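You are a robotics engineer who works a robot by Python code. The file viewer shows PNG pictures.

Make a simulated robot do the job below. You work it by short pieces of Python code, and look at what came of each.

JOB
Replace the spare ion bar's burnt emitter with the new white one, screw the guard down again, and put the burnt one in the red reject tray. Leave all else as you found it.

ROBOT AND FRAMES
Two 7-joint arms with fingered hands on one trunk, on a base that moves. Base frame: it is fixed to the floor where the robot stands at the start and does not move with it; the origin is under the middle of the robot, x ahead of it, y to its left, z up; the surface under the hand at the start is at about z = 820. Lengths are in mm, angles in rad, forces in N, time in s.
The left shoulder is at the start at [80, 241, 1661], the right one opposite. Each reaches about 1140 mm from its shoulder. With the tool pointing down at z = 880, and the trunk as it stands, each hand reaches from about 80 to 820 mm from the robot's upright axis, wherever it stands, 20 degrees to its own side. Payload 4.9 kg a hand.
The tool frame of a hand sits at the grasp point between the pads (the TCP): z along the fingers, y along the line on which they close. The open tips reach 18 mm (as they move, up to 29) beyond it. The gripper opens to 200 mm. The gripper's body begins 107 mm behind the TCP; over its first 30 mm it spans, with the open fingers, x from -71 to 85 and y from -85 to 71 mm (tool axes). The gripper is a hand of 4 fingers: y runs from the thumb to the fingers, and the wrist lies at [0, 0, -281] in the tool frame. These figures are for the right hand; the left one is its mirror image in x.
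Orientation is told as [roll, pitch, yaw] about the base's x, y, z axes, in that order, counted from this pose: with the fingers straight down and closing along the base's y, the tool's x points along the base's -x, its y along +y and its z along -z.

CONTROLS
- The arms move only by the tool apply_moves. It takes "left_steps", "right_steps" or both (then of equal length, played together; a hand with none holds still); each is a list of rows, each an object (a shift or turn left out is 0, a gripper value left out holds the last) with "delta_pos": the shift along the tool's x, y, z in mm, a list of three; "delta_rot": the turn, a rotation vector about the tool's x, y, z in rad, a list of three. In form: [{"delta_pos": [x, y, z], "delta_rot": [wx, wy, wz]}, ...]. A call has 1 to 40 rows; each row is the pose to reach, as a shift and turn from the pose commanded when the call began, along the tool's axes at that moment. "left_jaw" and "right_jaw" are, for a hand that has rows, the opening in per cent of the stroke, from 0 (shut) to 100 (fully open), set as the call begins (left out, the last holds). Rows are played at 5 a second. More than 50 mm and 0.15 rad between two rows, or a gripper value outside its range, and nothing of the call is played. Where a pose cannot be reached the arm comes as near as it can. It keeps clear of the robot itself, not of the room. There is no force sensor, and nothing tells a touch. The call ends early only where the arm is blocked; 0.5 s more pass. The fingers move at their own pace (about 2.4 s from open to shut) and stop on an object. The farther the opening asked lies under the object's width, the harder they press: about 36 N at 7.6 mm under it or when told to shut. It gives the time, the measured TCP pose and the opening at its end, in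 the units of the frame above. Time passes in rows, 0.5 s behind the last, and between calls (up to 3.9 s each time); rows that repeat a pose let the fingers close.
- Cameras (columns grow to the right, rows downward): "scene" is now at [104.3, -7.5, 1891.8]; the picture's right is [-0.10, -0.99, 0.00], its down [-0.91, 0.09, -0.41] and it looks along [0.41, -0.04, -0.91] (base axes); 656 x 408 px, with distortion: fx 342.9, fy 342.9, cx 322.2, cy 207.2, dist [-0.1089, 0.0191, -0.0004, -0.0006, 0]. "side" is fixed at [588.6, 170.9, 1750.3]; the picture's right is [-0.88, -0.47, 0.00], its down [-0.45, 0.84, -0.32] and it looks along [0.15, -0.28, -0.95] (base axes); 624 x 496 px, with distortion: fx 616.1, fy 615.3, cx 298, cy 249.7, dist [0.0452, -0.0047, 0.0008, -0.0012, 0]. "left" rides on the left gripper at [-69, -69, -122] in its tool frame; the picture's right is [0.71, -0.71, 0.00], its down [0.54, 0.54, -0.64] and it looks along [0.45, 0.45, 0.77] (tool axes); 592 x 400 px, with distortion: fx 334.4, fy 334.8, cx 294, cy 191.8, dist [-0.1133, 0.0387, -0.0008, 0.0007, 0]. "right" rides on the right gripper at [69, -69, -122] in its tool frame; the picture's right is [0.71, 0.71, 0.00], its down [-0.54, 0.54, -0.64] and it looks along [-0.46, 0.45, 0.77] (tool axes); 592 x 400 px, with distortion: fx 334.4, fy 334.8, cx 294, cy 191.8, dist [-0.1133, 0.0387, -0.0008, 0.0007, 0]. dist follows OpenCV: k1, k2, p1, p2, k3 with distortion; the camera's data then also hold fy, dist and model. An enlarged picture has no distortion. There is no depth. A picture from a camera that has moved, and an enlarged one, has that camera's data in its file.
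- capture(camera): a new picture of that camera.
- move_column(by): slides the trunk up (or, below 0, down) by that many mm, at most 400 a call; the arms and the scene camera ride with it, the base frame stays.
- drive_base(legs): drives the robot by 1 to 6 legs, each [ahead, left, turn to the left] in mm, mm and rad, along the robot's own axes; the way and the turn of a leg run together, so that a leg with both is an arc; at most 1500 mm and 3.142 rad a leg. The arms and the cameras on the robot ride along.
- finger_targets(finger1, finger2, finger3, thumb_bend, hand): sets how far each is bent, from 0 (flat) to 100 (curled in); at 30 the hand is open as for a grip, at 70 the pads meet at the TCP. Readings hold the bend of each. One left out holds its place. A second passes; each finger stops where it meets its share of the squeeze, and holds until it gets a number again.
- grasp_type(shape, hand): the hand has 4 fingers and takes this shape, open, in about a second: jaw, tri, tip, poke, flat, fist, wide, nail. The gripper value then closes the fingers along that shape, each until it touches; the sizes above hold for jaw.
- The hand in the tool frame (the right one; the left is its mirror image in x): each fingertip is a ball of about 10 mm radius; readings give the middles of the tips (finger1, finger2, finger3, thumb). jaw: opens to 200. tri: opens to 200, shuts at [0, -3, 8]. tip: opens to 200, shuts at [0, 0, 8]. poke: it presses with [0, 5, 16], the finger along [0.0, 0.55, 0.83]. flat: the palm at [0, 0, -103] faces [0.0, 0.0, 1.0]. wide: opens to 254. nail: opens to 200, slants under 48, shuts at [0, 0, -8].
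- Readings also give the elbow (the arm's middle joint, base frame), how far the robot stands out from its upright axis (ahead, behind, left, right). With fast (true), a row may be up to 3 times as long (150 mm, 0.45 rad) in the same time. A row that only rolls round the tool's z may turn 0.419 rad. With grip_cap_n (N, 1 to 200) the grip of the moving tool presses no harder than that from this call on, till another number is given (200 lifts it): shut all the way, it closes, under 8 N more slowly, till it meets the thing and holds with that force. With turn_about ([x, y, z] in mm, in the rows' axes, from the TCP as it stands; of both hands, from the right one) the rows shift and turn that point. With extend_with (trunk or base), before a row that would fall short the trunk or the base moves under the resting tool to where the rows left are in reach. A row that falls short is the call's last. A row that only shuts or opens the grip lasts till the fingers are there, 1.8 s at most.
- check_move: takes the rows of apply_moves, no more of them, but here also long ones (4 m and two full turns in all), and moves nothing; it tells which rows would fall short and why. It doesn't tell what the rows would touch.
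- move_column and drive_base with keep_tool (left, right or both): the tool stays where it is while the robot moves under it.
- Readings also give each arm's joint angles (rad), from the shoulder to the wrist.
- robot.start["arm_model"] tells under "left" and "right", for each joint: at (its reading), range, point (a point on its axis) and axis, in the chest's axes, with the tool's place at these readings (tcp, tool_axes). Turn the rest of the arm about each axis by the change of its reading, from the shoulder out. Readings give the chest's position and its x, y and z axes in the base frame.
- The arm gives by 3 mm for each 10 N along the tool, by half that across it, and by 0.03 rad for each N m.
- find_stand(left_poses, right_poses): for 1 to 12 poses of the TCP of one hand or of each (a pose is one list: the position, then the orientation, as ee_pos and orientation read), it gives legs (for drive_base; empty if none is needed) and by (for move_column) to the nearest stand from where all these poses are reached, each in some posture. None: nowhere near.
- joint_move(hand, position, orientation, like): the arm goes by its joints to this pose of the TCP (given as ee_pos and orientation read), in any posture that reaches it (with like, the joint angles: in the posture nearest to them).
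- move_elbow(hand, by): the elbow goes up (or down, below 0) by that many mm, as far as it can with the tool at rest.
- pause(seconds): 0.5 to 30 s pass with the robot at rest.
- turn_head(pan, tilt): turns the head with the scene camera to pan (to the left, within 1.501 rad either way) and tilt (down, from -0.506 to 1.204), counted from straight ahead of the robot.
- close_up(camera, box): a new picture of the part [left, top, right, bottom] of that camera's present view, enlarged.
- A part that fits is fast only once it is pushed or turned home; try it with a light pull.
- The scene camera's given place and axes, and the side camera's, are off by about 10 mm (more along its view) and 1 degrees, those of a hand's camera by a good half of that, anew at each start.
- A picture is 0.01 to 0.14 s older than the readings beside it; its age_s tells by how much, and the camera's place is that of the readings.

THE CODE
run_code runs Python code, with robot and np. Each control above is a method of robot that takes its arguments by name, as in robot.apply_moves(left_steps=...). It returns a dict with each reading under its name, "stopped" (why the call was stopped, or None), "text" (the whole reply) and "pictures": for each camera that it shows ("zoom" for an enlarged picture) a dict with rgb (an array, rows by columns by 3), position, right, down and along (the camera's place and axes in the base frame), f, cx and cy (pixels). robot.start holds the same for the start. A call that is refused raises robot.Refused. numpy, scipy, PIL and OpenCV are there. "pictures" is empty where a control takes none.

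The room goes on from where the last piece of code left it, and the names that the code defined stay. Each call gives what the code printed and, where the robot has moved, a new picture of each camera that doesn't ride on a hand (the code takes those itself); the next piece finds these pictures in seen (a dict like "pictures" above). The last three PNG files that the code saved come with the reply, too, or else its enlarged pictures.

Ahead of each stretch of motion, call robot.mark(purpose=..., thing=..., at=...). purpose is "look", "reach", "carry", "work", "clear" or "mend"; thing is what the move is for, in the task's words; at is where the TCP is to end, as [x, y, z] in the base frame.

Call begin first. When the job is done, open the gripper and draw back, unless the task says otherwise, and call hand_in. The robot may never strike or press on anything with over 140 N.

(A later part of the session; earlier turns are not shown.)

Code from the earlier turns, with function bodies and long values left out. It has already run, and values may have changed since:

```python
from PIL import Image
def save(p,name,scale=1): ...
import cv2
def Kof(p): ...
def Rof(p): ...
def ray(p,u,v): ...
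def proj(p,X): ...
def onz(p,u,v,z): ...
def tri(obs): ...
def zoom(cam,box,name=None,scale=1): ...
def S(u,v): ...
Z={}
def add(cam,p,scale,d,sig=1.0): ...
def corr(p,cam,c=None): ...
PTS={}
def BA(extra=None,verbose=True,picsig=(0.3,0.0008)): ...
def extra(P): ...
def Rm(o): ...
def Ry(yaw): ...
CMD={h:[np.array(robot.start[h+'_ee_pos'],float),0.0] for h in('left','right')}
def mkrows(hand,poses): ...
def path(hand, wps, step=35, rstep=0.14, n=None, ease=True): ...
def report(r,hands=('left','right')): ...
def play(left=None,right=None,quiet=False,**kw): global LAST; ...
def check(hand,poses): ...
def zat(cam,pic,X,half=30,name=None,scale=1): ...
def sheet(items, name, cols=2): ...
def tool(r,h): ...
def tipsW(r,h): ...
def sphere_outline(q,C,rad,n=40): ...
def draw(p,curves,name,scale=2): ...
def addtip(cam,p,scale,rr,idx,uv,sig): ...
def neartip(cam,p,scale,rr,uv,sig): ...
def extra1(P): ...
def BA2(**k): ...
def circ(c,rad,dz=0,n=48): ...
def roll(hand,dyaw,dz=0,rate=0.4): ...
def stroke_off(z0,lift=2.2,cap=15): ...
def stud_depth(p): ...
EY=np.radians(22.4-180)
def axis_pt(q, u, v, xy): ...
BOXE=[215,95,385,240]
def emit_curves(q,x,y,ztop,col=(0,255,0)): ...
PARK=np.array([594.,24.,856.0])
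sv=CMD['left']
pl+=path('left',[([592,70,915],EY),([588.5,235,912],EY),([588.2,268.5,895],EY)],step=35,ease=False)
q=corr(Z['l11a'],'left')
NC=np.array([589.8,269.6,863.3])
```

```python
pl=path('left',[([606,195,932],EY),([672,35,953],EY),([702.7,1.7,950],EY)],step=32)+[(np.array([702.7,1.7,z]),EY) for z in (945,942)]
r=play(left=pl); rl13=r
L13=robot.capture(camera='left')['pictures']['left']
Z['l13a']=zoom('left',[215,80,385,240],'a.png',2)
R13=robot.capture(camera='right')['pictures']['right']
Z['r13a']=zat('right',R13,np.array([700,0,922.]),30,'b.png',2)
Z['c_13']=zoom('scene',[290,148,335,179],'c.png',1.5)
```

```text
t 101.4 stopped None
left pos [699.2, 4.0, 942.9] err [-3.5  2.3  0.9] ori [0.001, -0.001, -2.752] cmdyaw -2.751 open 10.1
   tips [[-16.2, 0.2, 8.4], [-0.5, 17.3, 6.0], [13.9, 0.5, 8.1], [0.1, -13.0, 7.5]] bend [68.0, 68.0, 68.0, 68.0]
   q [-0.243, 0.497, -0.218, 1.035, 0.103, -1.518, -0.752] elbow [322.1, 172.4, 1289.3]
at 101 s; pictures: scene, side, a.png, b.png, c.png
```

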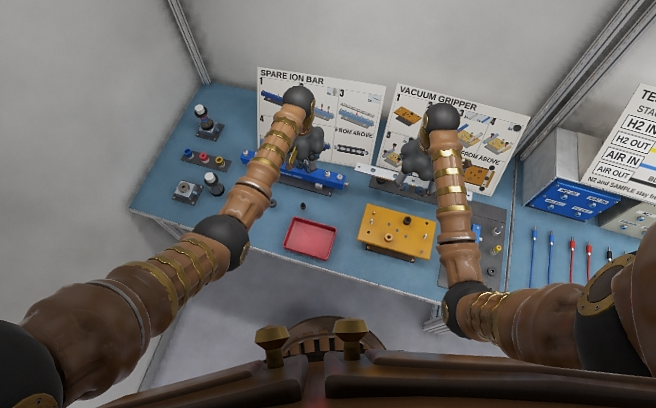

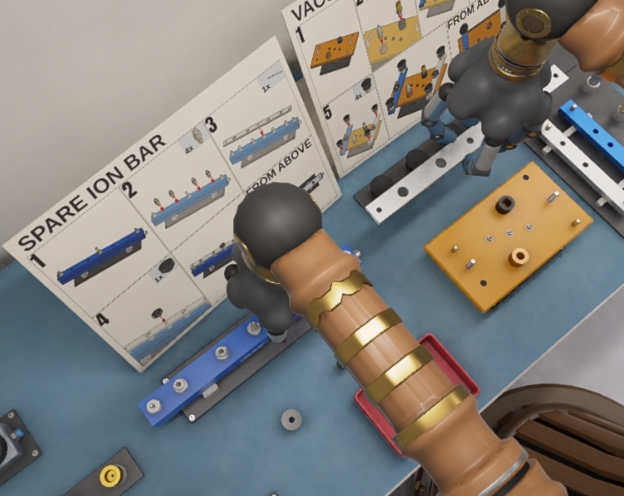

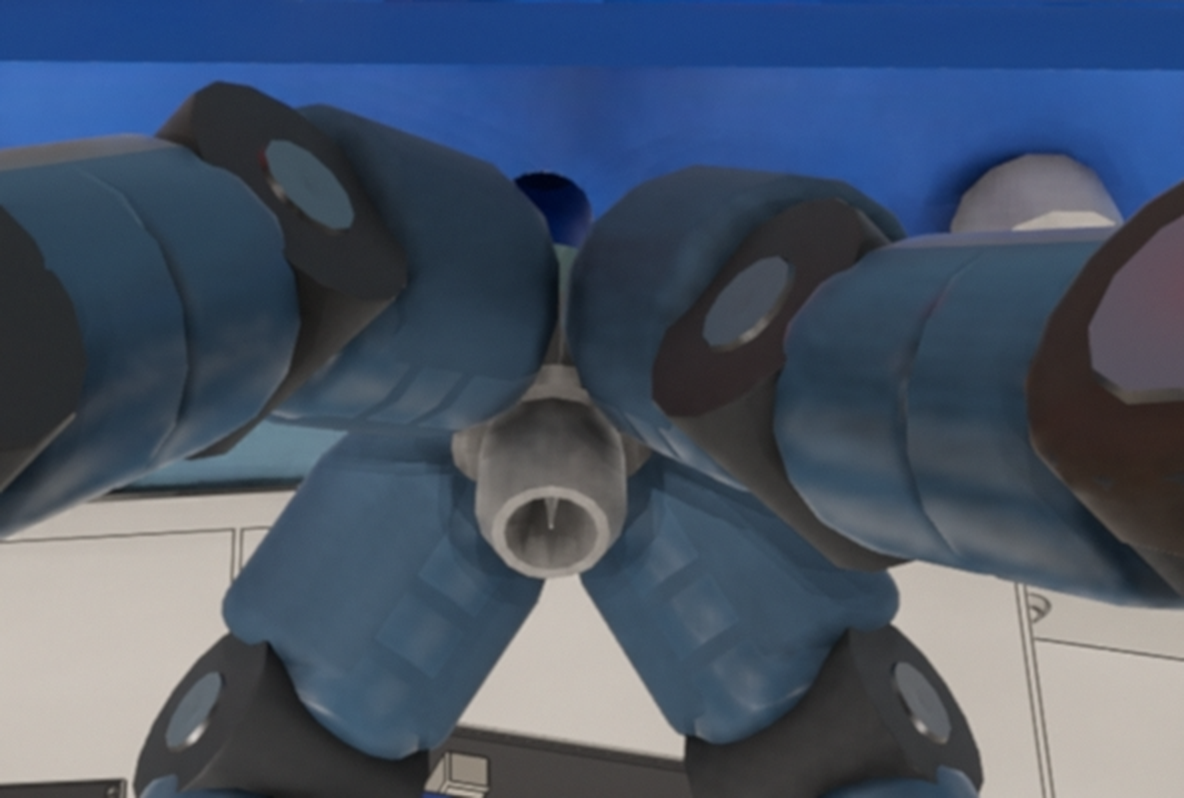

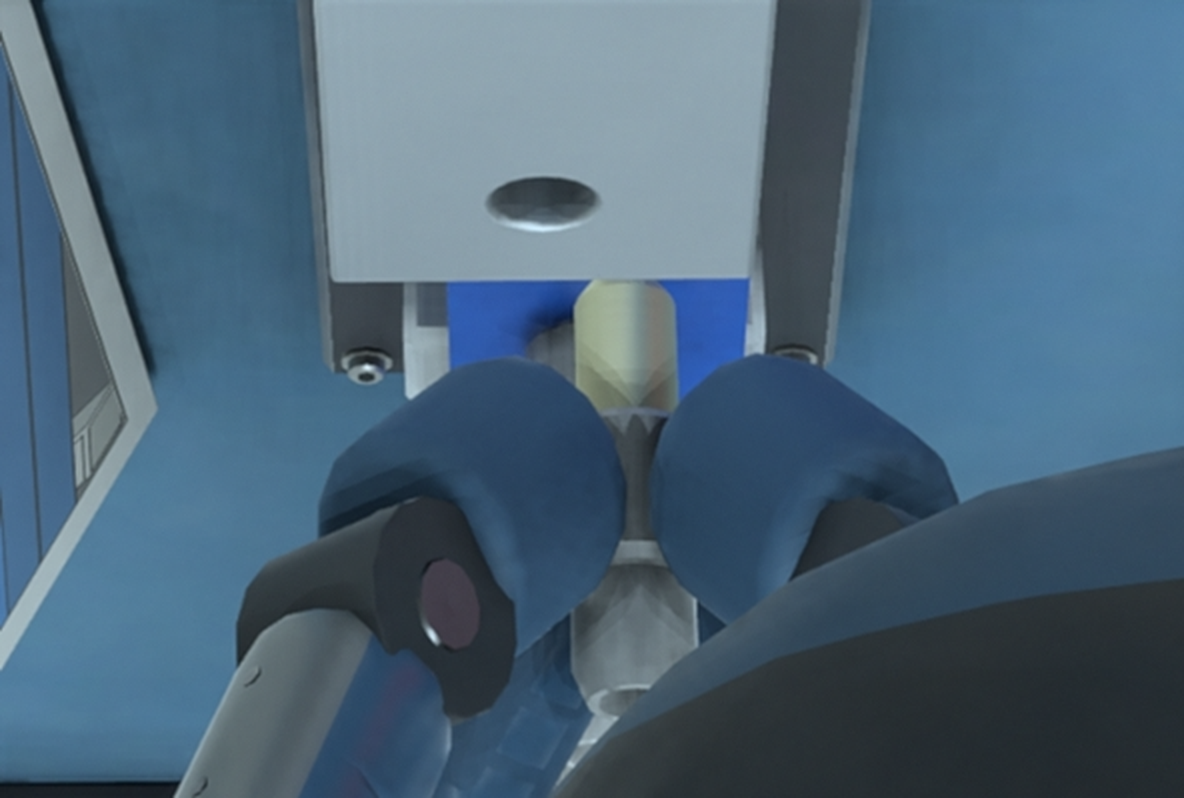

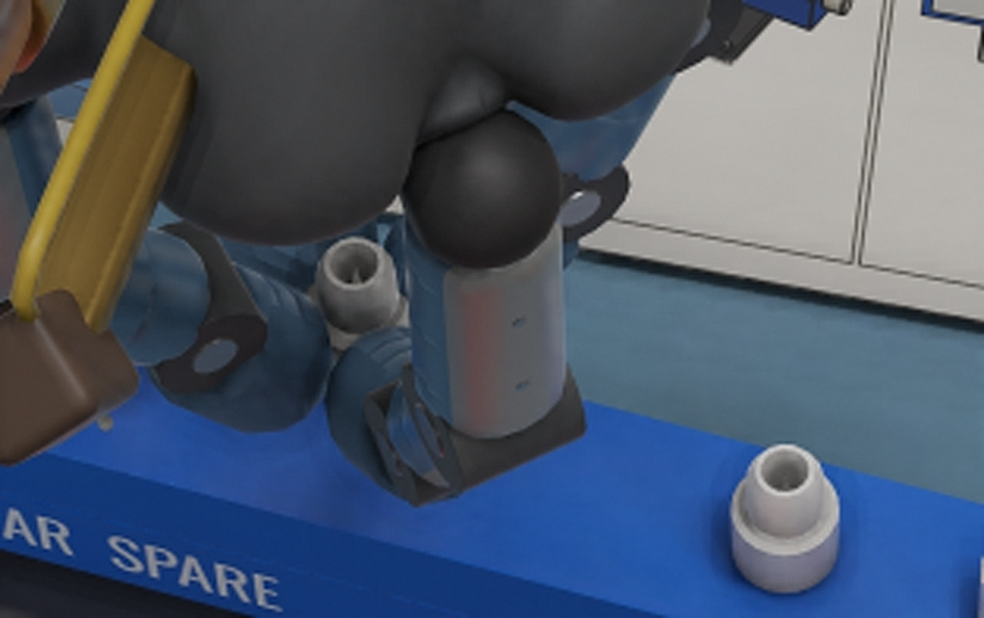

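```python
AX=PTS['pinL']-PTS['pinR']; AX[2]=0; AX/=np.linalg.norm(AX); NX=np.array([AX[1],-AX[0],0]); print(AX,NX)
SOCK=np.array([*PTS['h3'][:2],890.])
def S2(u,v): return ((u+.5)/2-.5,(v+.5)/2-.5)
def bar_coords(X): X=np.array(X)-SOCK; return np.array([X@AX,X@NX,X[2]])
def relR(p,shank_uv,scrL,scrF):
    q=corr(p,'right')
    pr=proj(q,[PTS['sBL'],PTS['sFL']]); off=np.array([S2(*scrL),S2(*scrF)])-pr; print('screw off',off)
    out=[]
    for uv in shank_uv:
        u,v=np.array(S2(*uv))-off.mean(0); r_=ray(q,u,v); o=q['position']; t=-((o-SOCK)@AX)/(r_@AX); out.append(bar_coords(o+t*r_))
    return np.array(out)
print(relR(Z['r13a'],[(625,300),(628,400),(634,630)],(366,376),(793,372)))
print('burnt',relR(Z['r8a'],[(616,330),(621,640)],(366,376),(793,372)))
q=corr(Z['r13a'],'right')
for s_ in(-17.7,17.7): print((proj(q,[SOCK+AX*a+NX*s_ for a in (80,100,120)])+.5)*2-.5)
q=corr(Z['l13a'],'left')
so=onz(q,*S2(542,218),890); print('socket seen',bar_coords(so))
zt=942.4+4.8
tp=onz(q,*S2(551,532),zt); print('nose',bar_coords(tp))
print('collar near edge',bar_coords(onz(q,*S2(553,365),zt-11.5)),'shank near edge',bar_coords(onz(q,*S2(562,245),zt-39)))
draw(Z['l13a'],emit_curves(q,*tp)+[(proj(q,circ([tp[0],tp[1],zt-39],5.5)),(255,255,0)),(proj(q,circ(so,5.7)),(255,0,0))],'a.png')
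```

```text
[0.38 0.92 0.  ] [ 0.92 -0.38  0.  ]
screw off [[4.21 6.36]
 [4.32 6.1 ]]
[[-0.   -2.57 19.75]
 [-0.   -2.63 30.38]
 [ 0.   -2.68 53.41]]
screw off [[3.87 6.2 ]
 [4.   5.97]]
burnt [[-0.   -1.48 22.97]
 [-0.   -1.28 54.36]]
[[725.4  423.74]
 [720.69 492.45]
 [716.21 557.87]]
[[442.1  425.46]
 [444.35 494.14]
 [446.5  559.52]]
socket seen [-0.6   0.11  0.  ]
nose [ 1.25 -0.27 57.2 ]
collar near edge [ 1.28 -9.81 45.7 ] shank near edge [ 1.82 -6.49 18.2 ]
at 101 s; pictures: a.png
```

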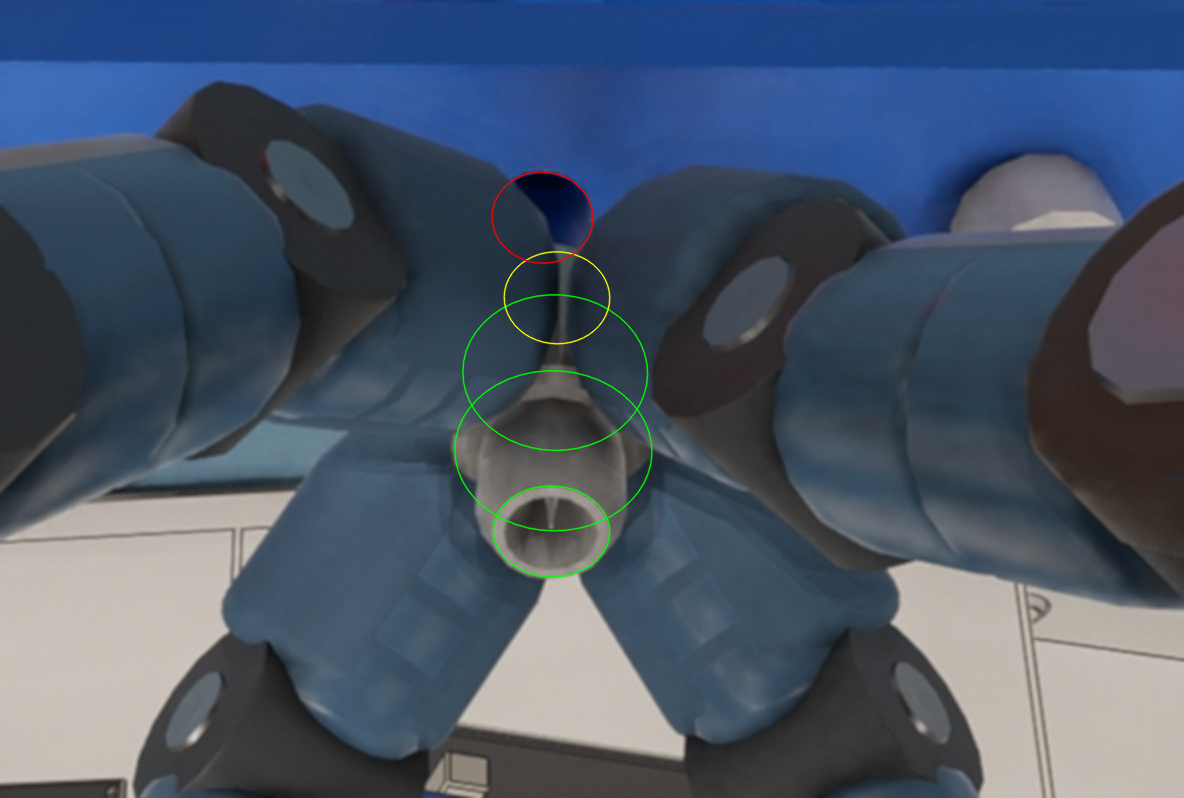

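```python
IC=np.array([703.5,-0.7])
r=play(left=[(np.r_[IC,z],EY) for z in (938,933,929)]); rl14=r
Z['l14a']=zoom('left',[215,80,385,240]); q=corr(Z['l14a'],'left')
tp=onz(q,*S2(551,532),929+5.2)
draw(Z['l14a'],emit_curves(q,*tp)+[(proj(q,circ(SOCK,5.7)),(255,0,0))],'a.png')
Z['l14b']=zoom('left',[255,95,343,155],'b.png',2)
Z['r14a']=zat('right',robot.capture(camera='right')['pictures']['right'],np.array([700,0,922.]),30,'c.png',2)
```

```text
t 102.5 stopped None
left pos [700.5, 0.0, 929.2] err [-3.   0.7  0.2] ori [-0.001, -0.001, -2.752] cmdyaw -2.751 open 10.1
   tips [[-16.2, 0.2, 8.4], [-0.5, 17.3, 6.0], [13.9, 0.5, 8.1], [0.1, -13.0, 7.5]] bend [68.0, 68.0, 68.0, 68.0]
   q [-0.251, 0.513, -0.218, 0.976, 0.106, -1.477, -0.749] elbow [325.6, 165.0, 1289.7]
at 103 s; pictures: scene, side, a.png, b.png, c.png
```

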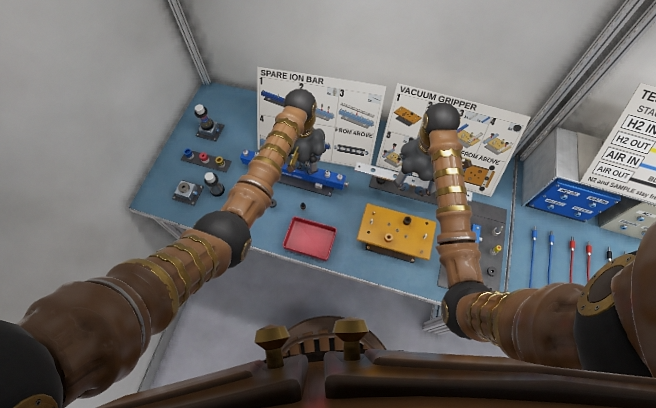

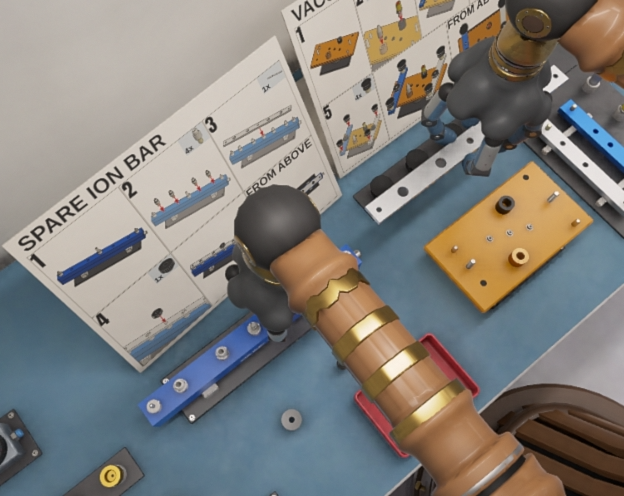

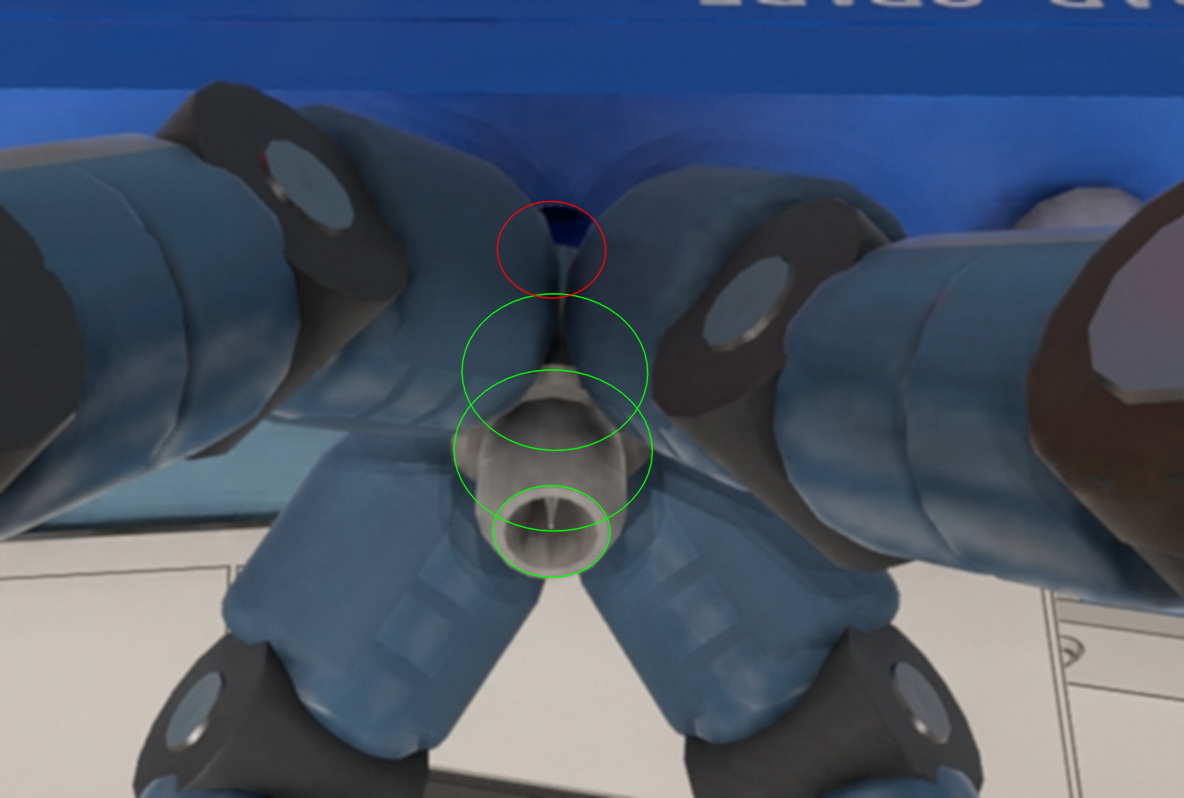

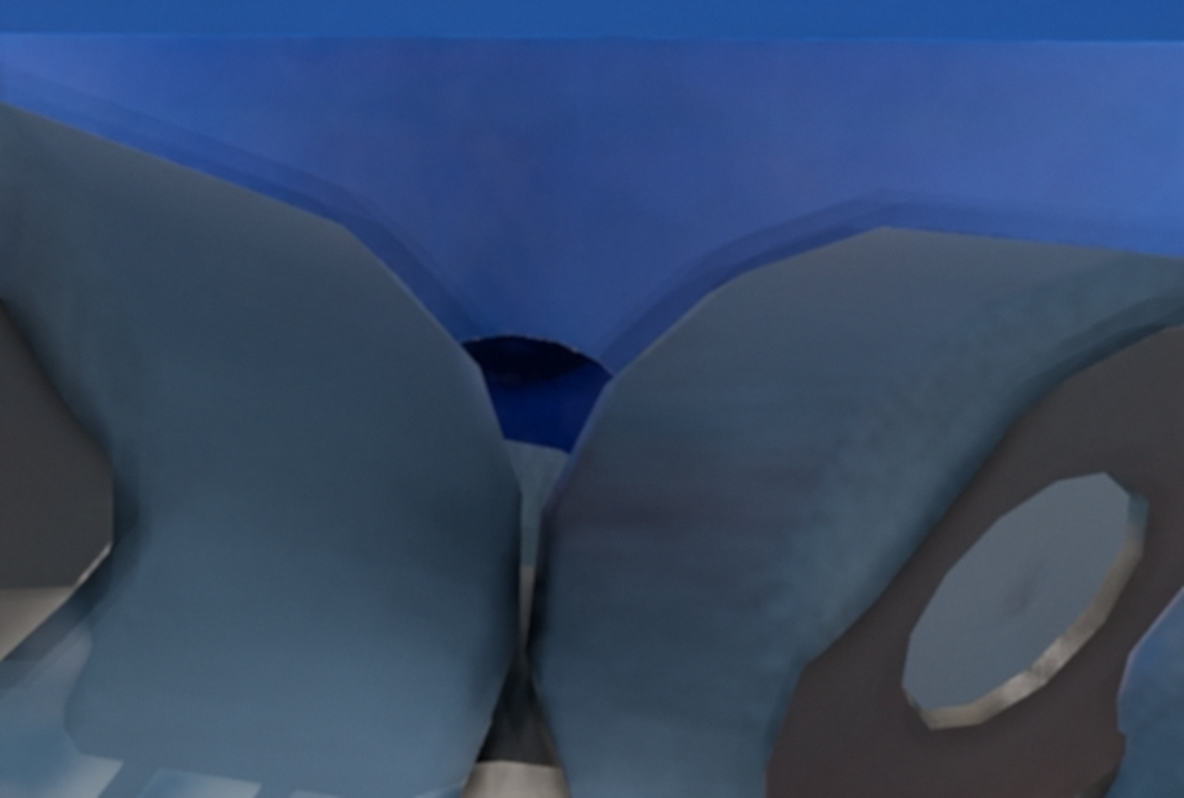

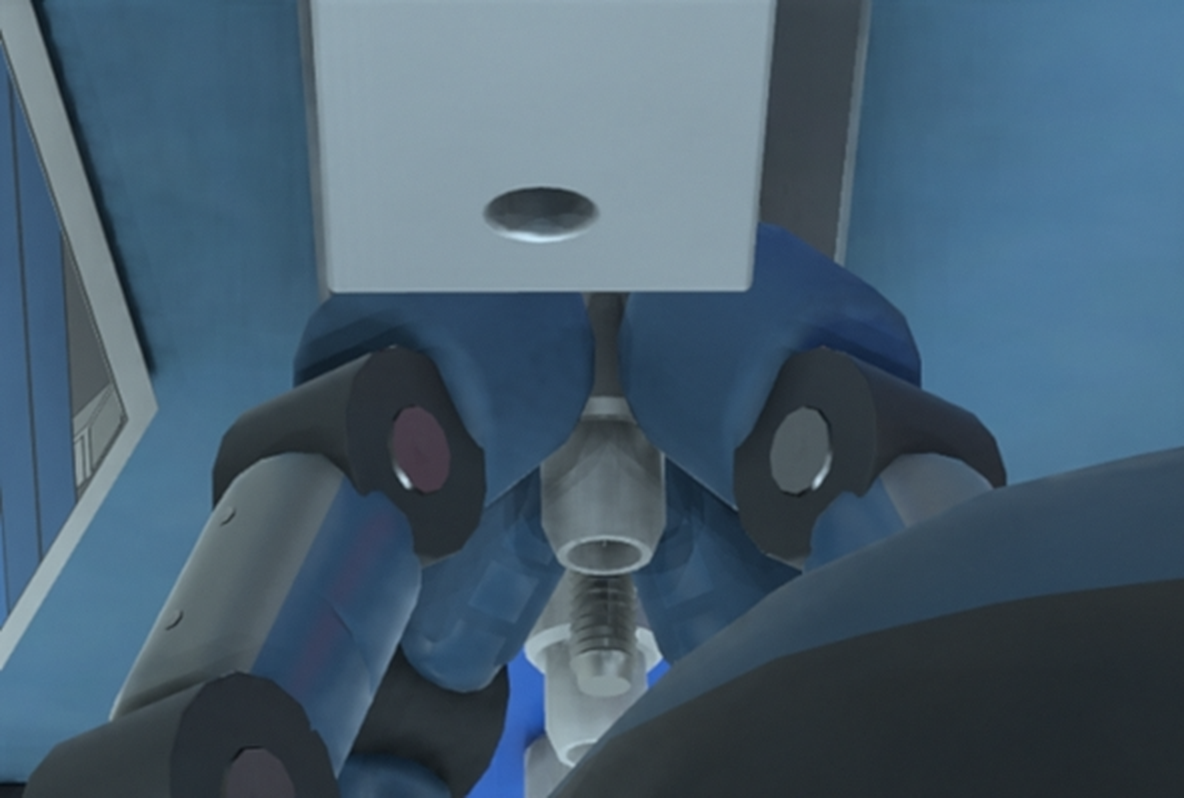

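```python
robot.mark(purpose='work',thing='press the new emitter home',at=[700.4,0.5,909])
r=play(left=[(np.r_[IC,z],EY) for z in (927,925,923,921,918.5,916)]); rl15=r
Z['l15a']=zoom('left',[215,80,385,240]); q=corr(Z['l15a'],'left')
draw(Z['l15a'],[(proj(q,circ(SOCK,5.7)),(255,0,0))],'a.png')
Z['r15a']=zat('right',robot.capture(camera='right')['pictures']['right'],np.array([700,0,922.]),30,'c.png',2)
```

```text
t 104.2 stopped None
left pos [700.8, 1.9, 917.0] err [-2.7  2.6  1. ] ori [-0.001, -0.001, -2.752] cmdyaw -2.751 open 10.4
   tips [[-15.8, -0.4, 7.9], [-0.4, 16.4, 7.1], [14.5, -1.1, 8.1], [0.9, -13.8, 8.1]] bend [68.0, 68.0, 68.0, 68.0]
   q [-0.255, 0.524, -0.218, 0.929, 0.108, -1.442, -0.749] elbow [327.7, 166.8, 1296.2]
at 104 s; pictures: scene, side, a.png, c.png
```

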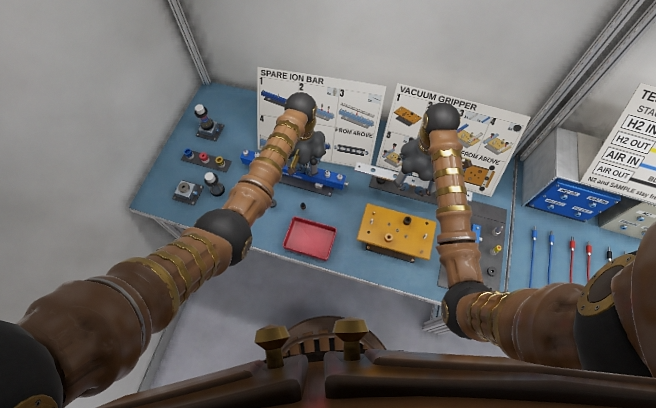

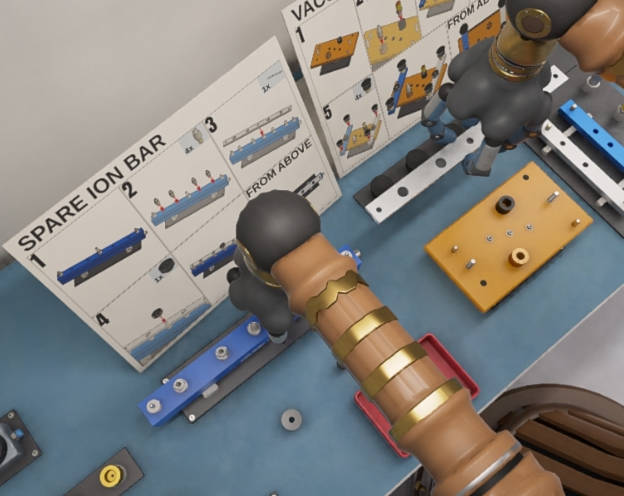

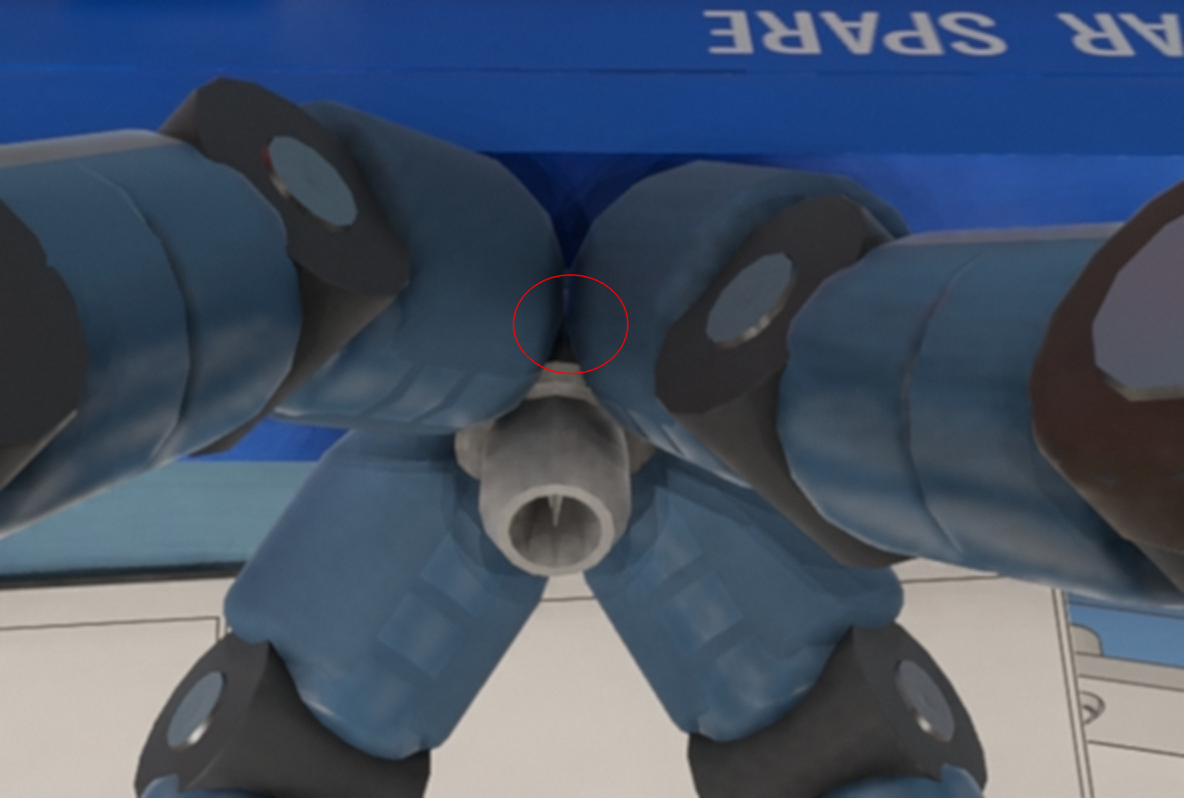

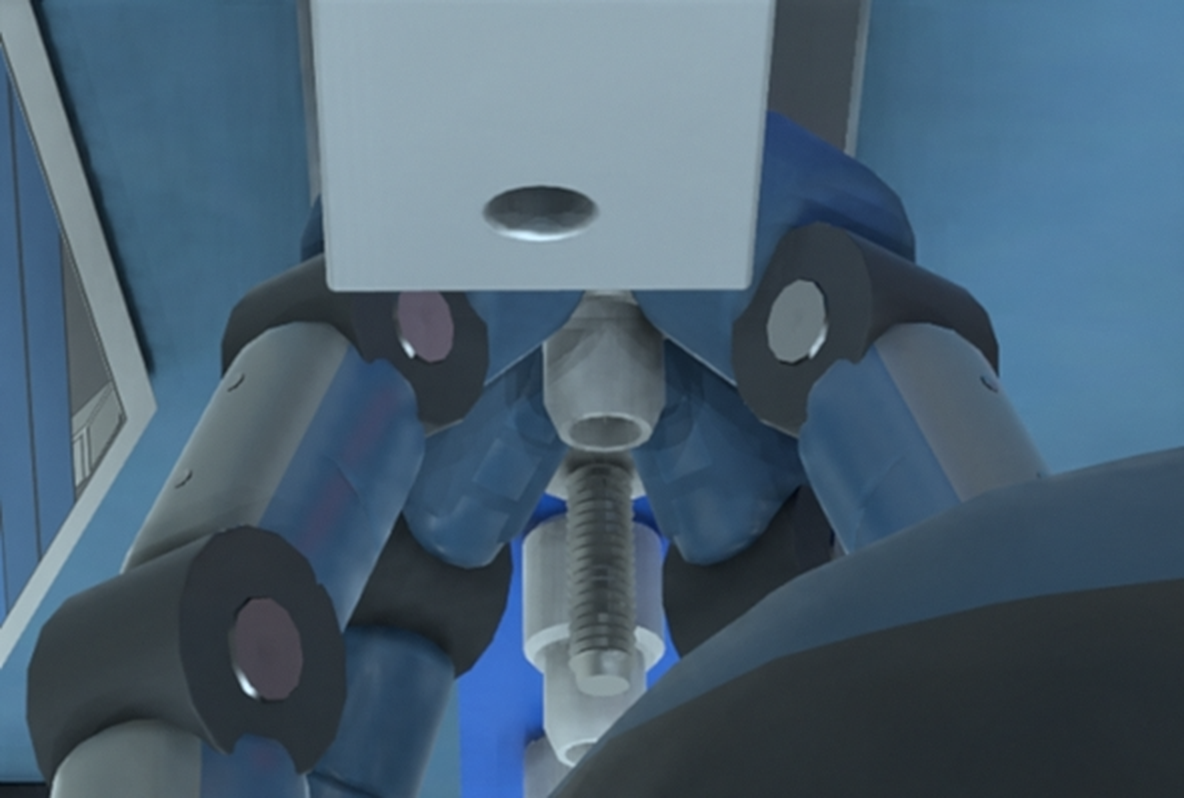

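```python
RB=None
def rlook(name=None):
    p=robot.capture(camera='right')['pictures']['right']
    z=zoom('right',[253,300,341,360]); 
    if name: save(z,name,2)
    return z
print(proj(corr(R13,'right'),[700,0,922.]))
r=play(left=[(np.r_[IC,z],EY) for z in (913,910.5,908,906,904.5,904.5)]); rl16=r
Z['l16a']=zoom('left',[215,80,385,240],'a.png',2)
Z['r16a']=zat('right',robot.capture(camera='right')['pictures']['right'],np.array([700,0,922.]),30,'c.png',2)
```

```text
[[300.81 353.59]]
t 105.9 stopped None
left pos [701.2, 0.6, 910.0] err [-2.3  1.3  5.5] ori [-0.006, -0.003, -2.751] cmdyaw -2.751 open 10.5
   tips [[-15.8, -0.4, 7.9], [-0.4, 16.4, 7.1], [14.5, -1.1, 8.1], [0.9, -13.8, 8.1]] bend [68.0, 68.0, 68.0, 68.0]
   q [-0.26, 0.536, -0.22, 0.887, 0.11, -1.415, -0.747] elbow [332.0, 163.4, 1296.6]
at 106 s; pictures: scene, side, a.png, c.png
```

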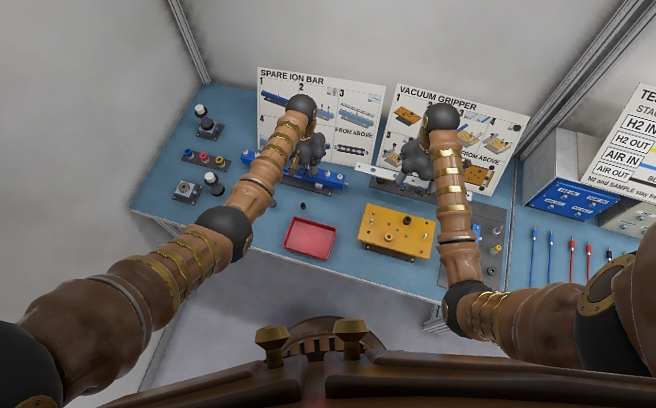

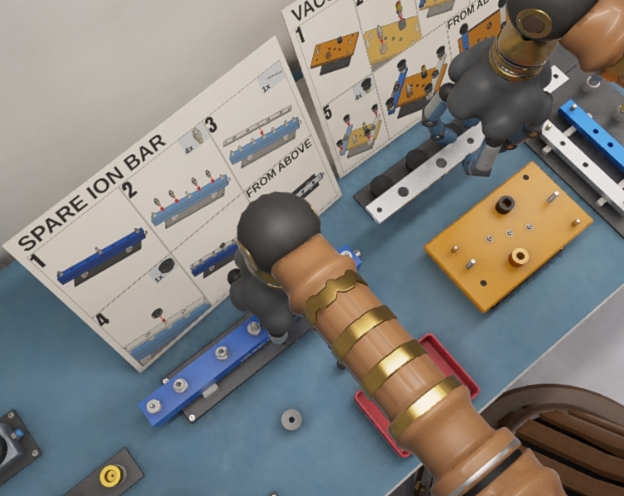

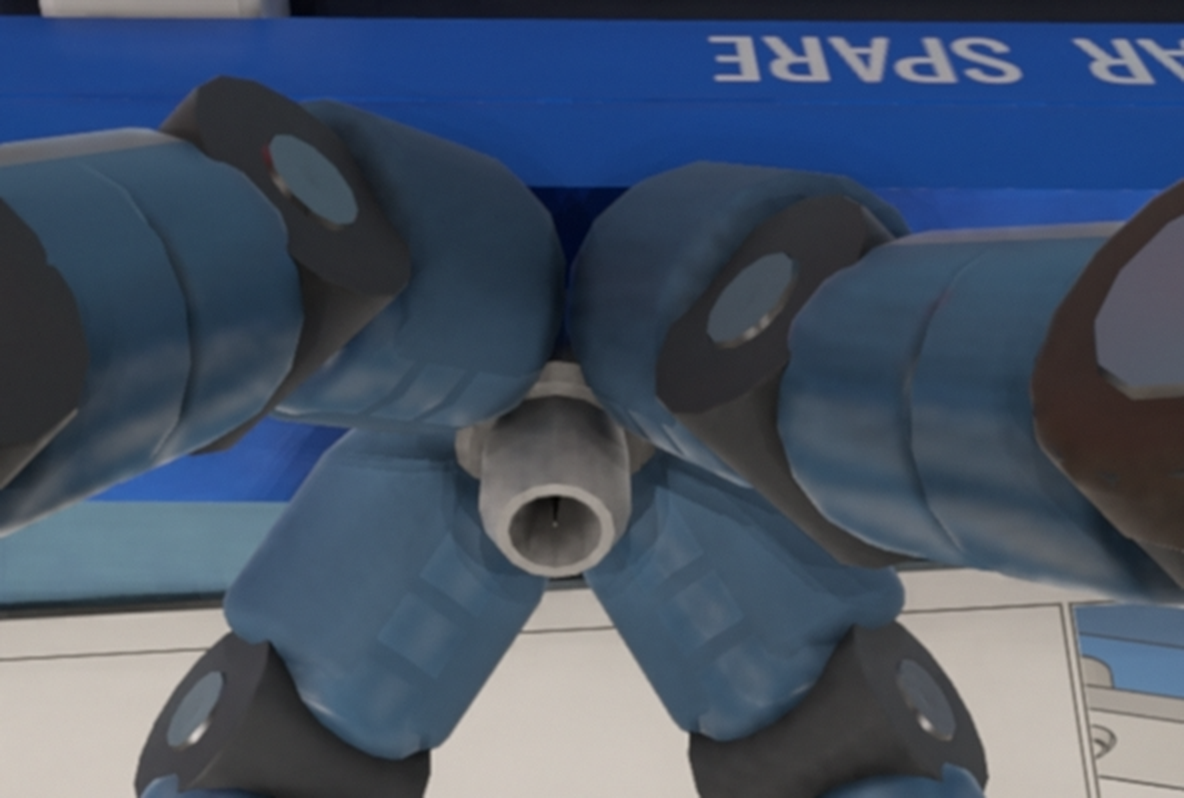

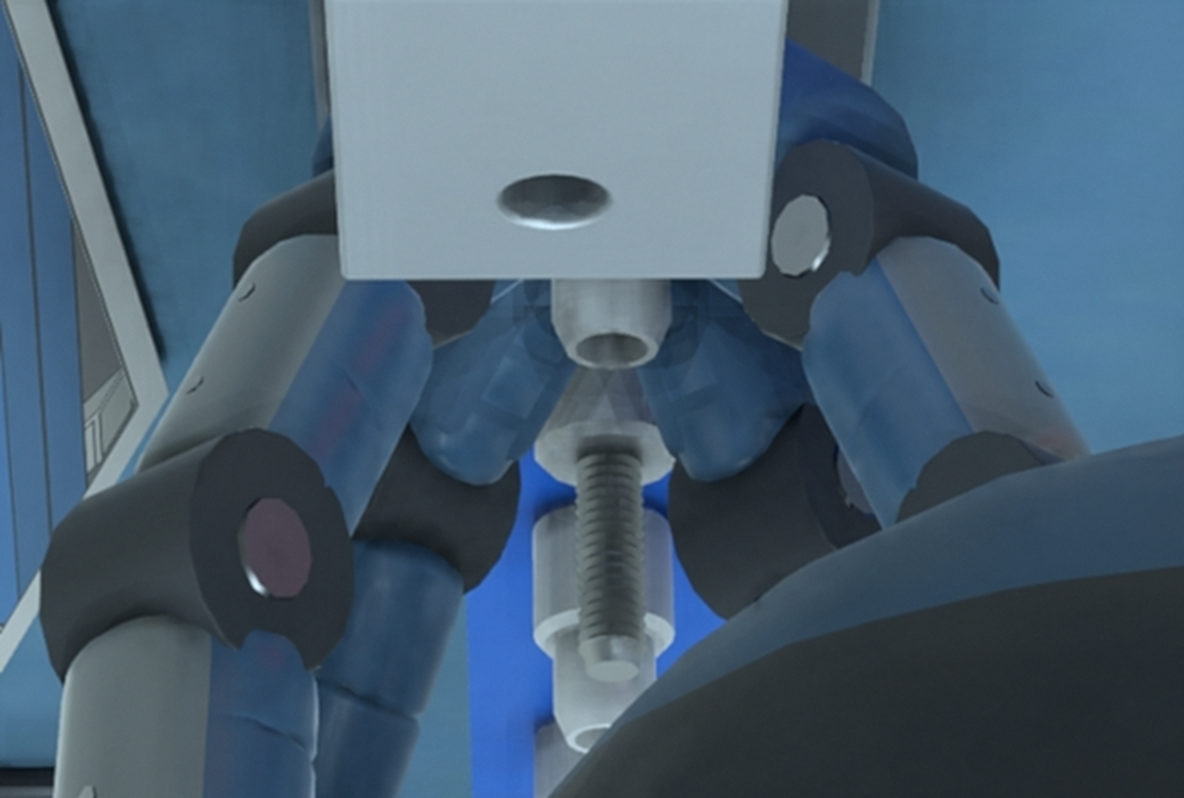

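```python
def heights(p,items,ref):
    q=corr(p,'right'); off=np.array(S2(*ref))-proj(q,PTS['stud'])[0]
    for n,(uv,xy) in items.items():
        u,v=np.array(S2(*uv))-off; print(n,axis_pt(q,u,v,xy))
heights(Z['r16a'],{'new':((611,349),SOCK[:2]),'e2':((603,738),PTS['h2'][:2])},(611,670))
robot.mark(purpose='work',thing='light pull on the new emitter',at=[700.4,0.5,910])
r=play(left=[(np.r_[IC,z],EY) for z in (907,909.5,910.6)]); rl17=r
Z['l17a']=zoom('left',[215,80,385,240],'a.png',2)
Z['r17a']=zat('right',robot.capture(camera='right')['pictures']['right'],np.array([700,0,922.]),30,'c.png',2)
```

```text
new [700.75   0.83 916.43]
e2 [743.1  102.07 915.65]
t 107.0 stopped None
left pos [701.3, -0.0, 910.4] err [-2.2  0.7 -0.2] ori [-0.003, -0.002, -2.749] cmdyaw -2.751 open 10.4
   tips [[-15.8, -0.4, 7.9], [-0.4, 16.4, 7.1], [14.5, -1.1, 8.1], [0.9, -13.8, 8.1]] bend [68.0, 68.0, 68.0, 68.0]
   q [-0.258, 0.531, -0.22, 0.902, 0.11, -1.422, -0.749] elbow [331.7, 167.7, 1296.9]
at 107 s; pictures: scene, side, a.png, c.png
```

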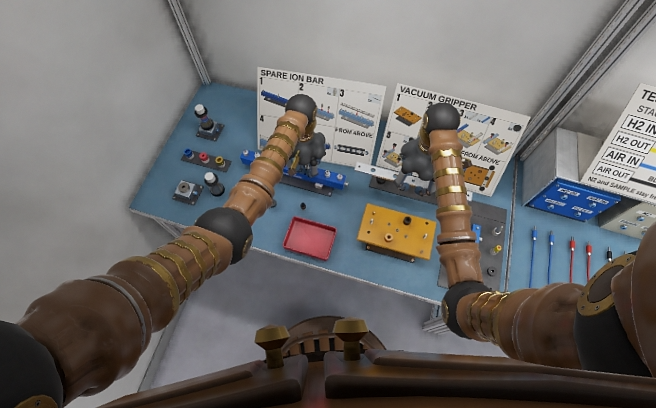

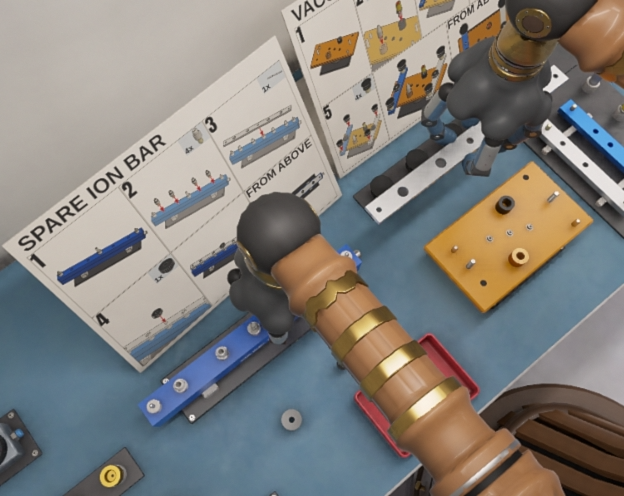

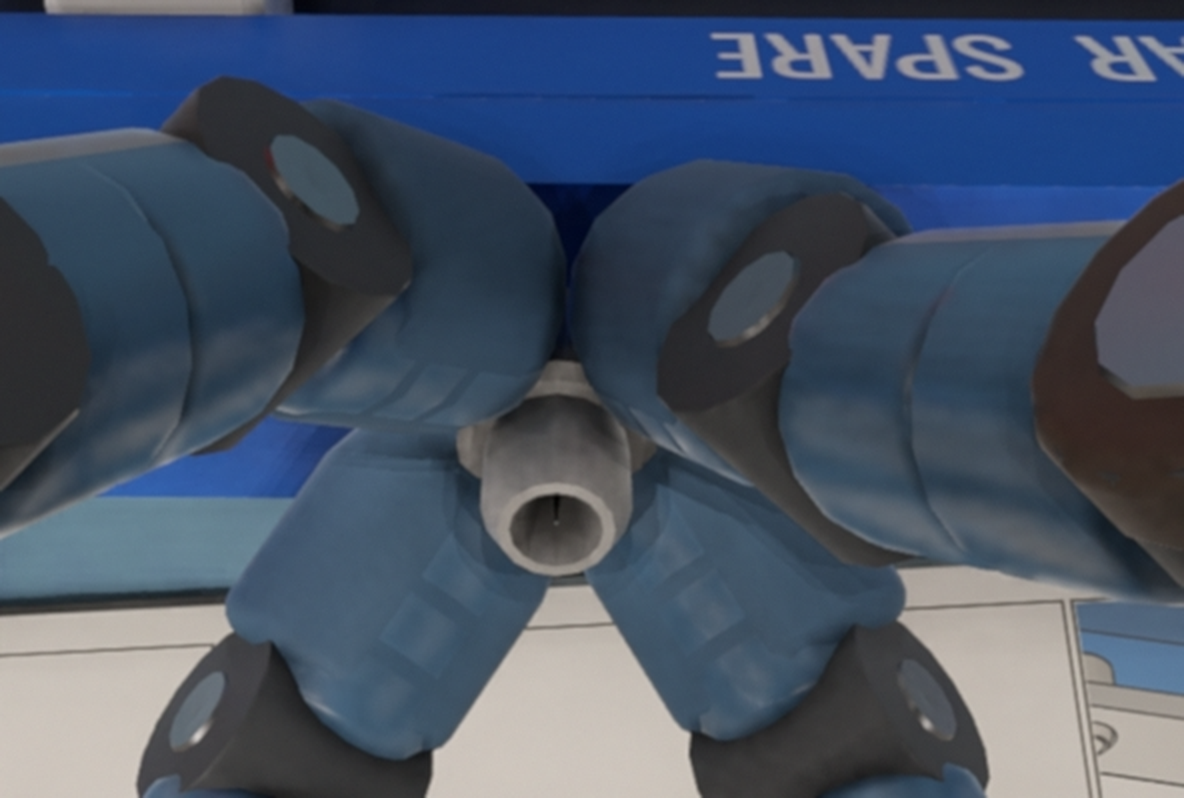

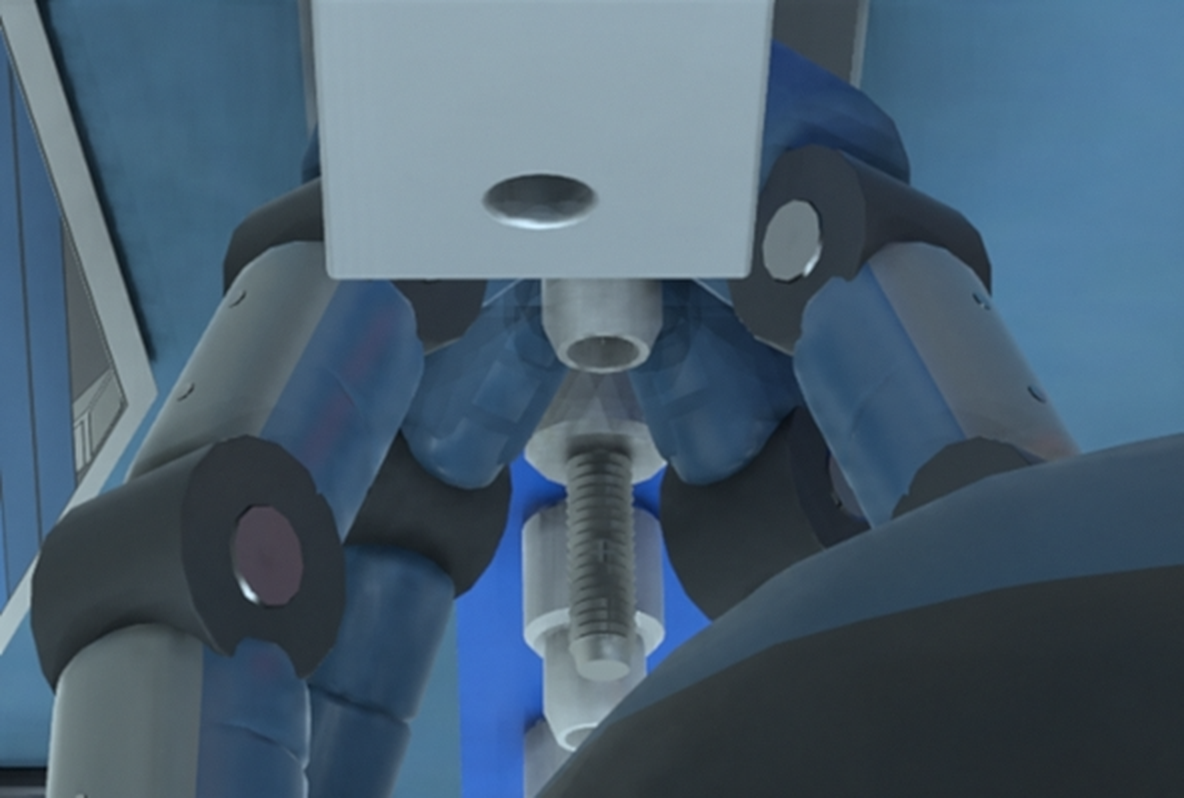

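```python
def nose_rel(p):
    # rows of the new emitter's nose and the stud's tip by template matching against r16a
    ref=np.asarray(Z['r16a']['rgb']).astype(np.float32).mean(2); g=np.asarray(p['rgb']).astype(np.float32).mean(2)
    out=[]
    for (u,v,hw,hh) in((305,172,24,14),(305,328,20,16)):
        t=ref[v-hh:v+hh,u-hw:u+hw]; s_=g[v-hh-30:v+hh+30,u-hw-20:u+hw+20]
        m=cv2.matchTemplate(s_,t,cv2.TM_CCOEFF_NORMED); j,i=np.unravel_index(m.argmax(),m.shape)
        d=lambda a,b,c:0.5*(a-c)/(a-2*b+c)
        out.append((i-20+d(*m[j,i-1:i+2]),j-30+d(*m[j-1:j+2,i]),m.max()))
    o=np.array(out); return 'lateral %.2f mm, rise %.2f mm vs first press'%((o[0,0]-o[1,0])/4.75,(o[0,1]-o[1,1])/4.85),o[:,2]
def rpic(): return zat('right',robot.capture(camera='right')['pictures']['right'],np.array([700,0,922.]),30)
print(nose_rel(Z['r17a']))
r=play(left=[(np.r_[IC,z],EY) for z in (911.3,912.0)])
Z['r18a']=rpic(); save(Z['r18a'],'a.png',2); print(nose_rel(Z['r18a']))
```

```text
('lateral 0.07 mm, rise 0.45 mm vs first press', array([0.95, 0.96]))
t 107.9 stopped None
left pos [700.1, 1.0, 910.5] err [-3.4  1.7 -1.5] ori [-0.003, 0.0, -2.749] cmdyaw -2.751 open 10.4
   tips [[-15.8, -0.4, 7.9], [-0.4, 16.4, 7.1], [14.5, -1.1, 8.1], [0.9, -13.8, 8.1]] bend [68.0, 68.0, 68.0, 68.0]
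   q [-0.258, 0.527, -0.22, 0.908, 0.108, -1.426, -0.747] elbow [327.7, 163.4, 1293.7]
('lateral 0.15 mm, rise 1.54 mm vs first press', array([0.96, 0.95]))
at 108 s; pictures: scene, side, a.png
```

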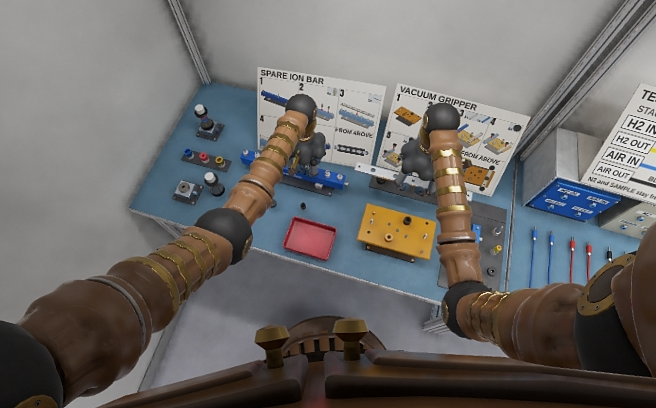

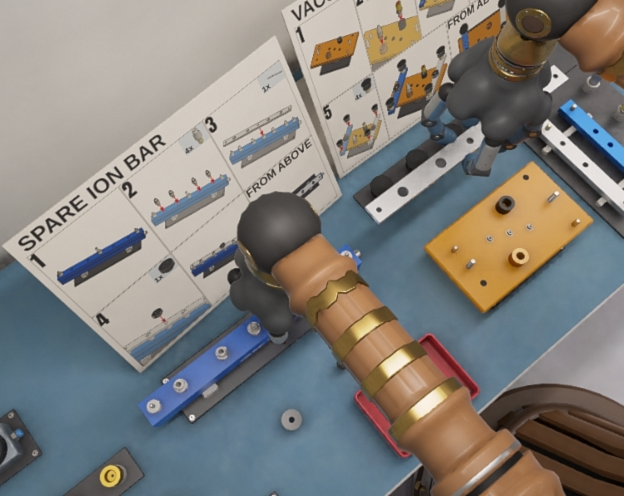

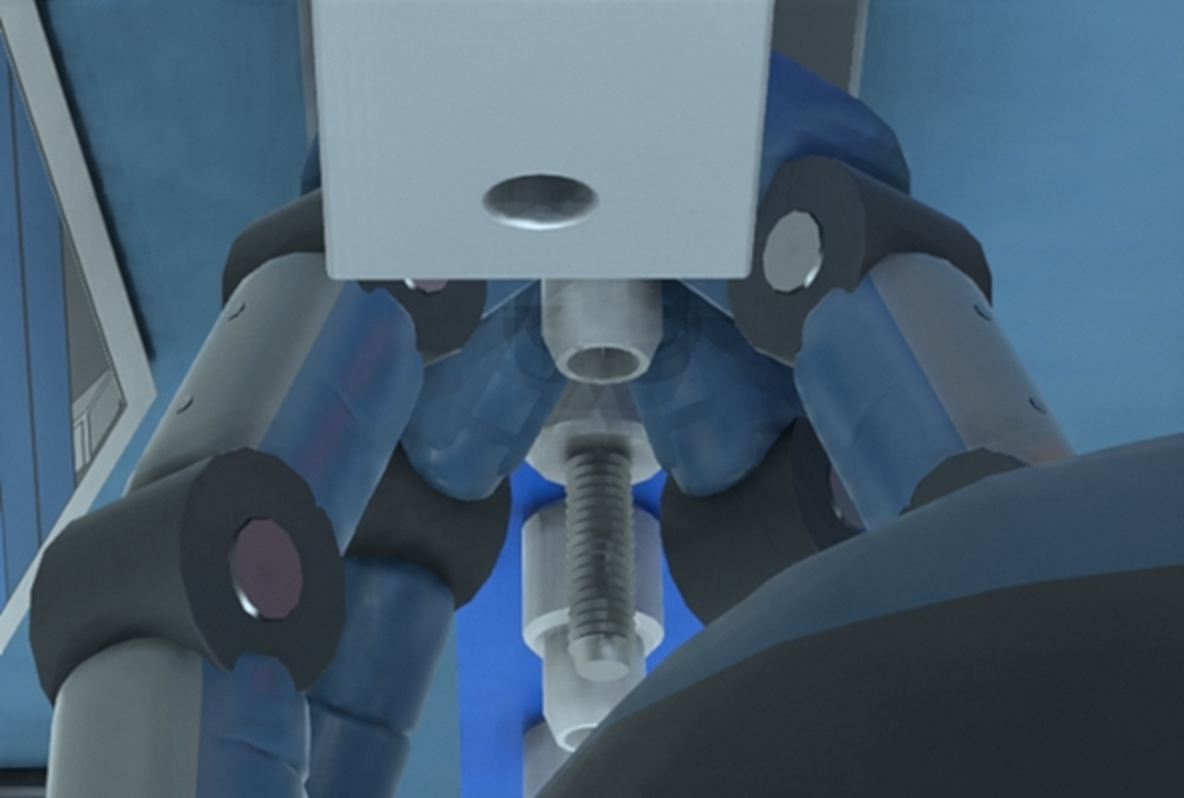

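```python
def strip(p,u0,u1,v0,v1,gain=3):
    a=np.asarray(p['rgb'])[v0:v1,u0:u1].astype(float)
    a=255*(np.clip(a/255*gain,0,1))**0.6
    return cv2.resize(a.astype(np.uint8),None,fx=3,fy=3,interpolation=cv2.INTER_CUBIC)
Image.fromarray(np.hstack([strip(Z[k],235,335,30,290) for k in('l6a','l7a','l7b')])).save('a.png')
def height_from(p,nose,near_row,far_pt):
    q=corr(p,'left')
    n_=bar_coords(onz(q,*S2(nose[0],near_row),890)); f_=bar_coords(onz(q,*S2(*far_pt),890))
    mid=(n_[1]+f_[1])/2
    t=axis_pt(q,*S2(*nose),(SOCK+NX*mid)[:2])
    return 'bar edges %.2f %.2f  nose z %.2f'%(n_[1],f_[1],t[2])
print('burnt at home ',height_from(Z['l6a'],(545,503),137,(200,479)))
print('burnt gripped ',height_from(Z['l7a'],(570,492),113,(200,460)))
print('burnt pulled  ',height_from(Z['l7b'],(570,492),91,(200,435)))
print('new pressed   ',height_from(Z['l16a'],(555,530),186,(200,502)))
print('new released  ',height_from(Z['l17a'],(556,529),183,(200,497)))
```

```text
burnt at home  bar edges -18.59 17.05  nose z 915.48
burnt gripped  bar edges -18.09 17.28  nose z 916.74
burnt pulled   bar edges -16.75 18.56  nose z 920.65
new pressed    bar edges -18.59 17.12  nose z 916.94
new released   bar edges -18.54 16.72  nose z 917.26
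at 108 s; pictures: a.png
```

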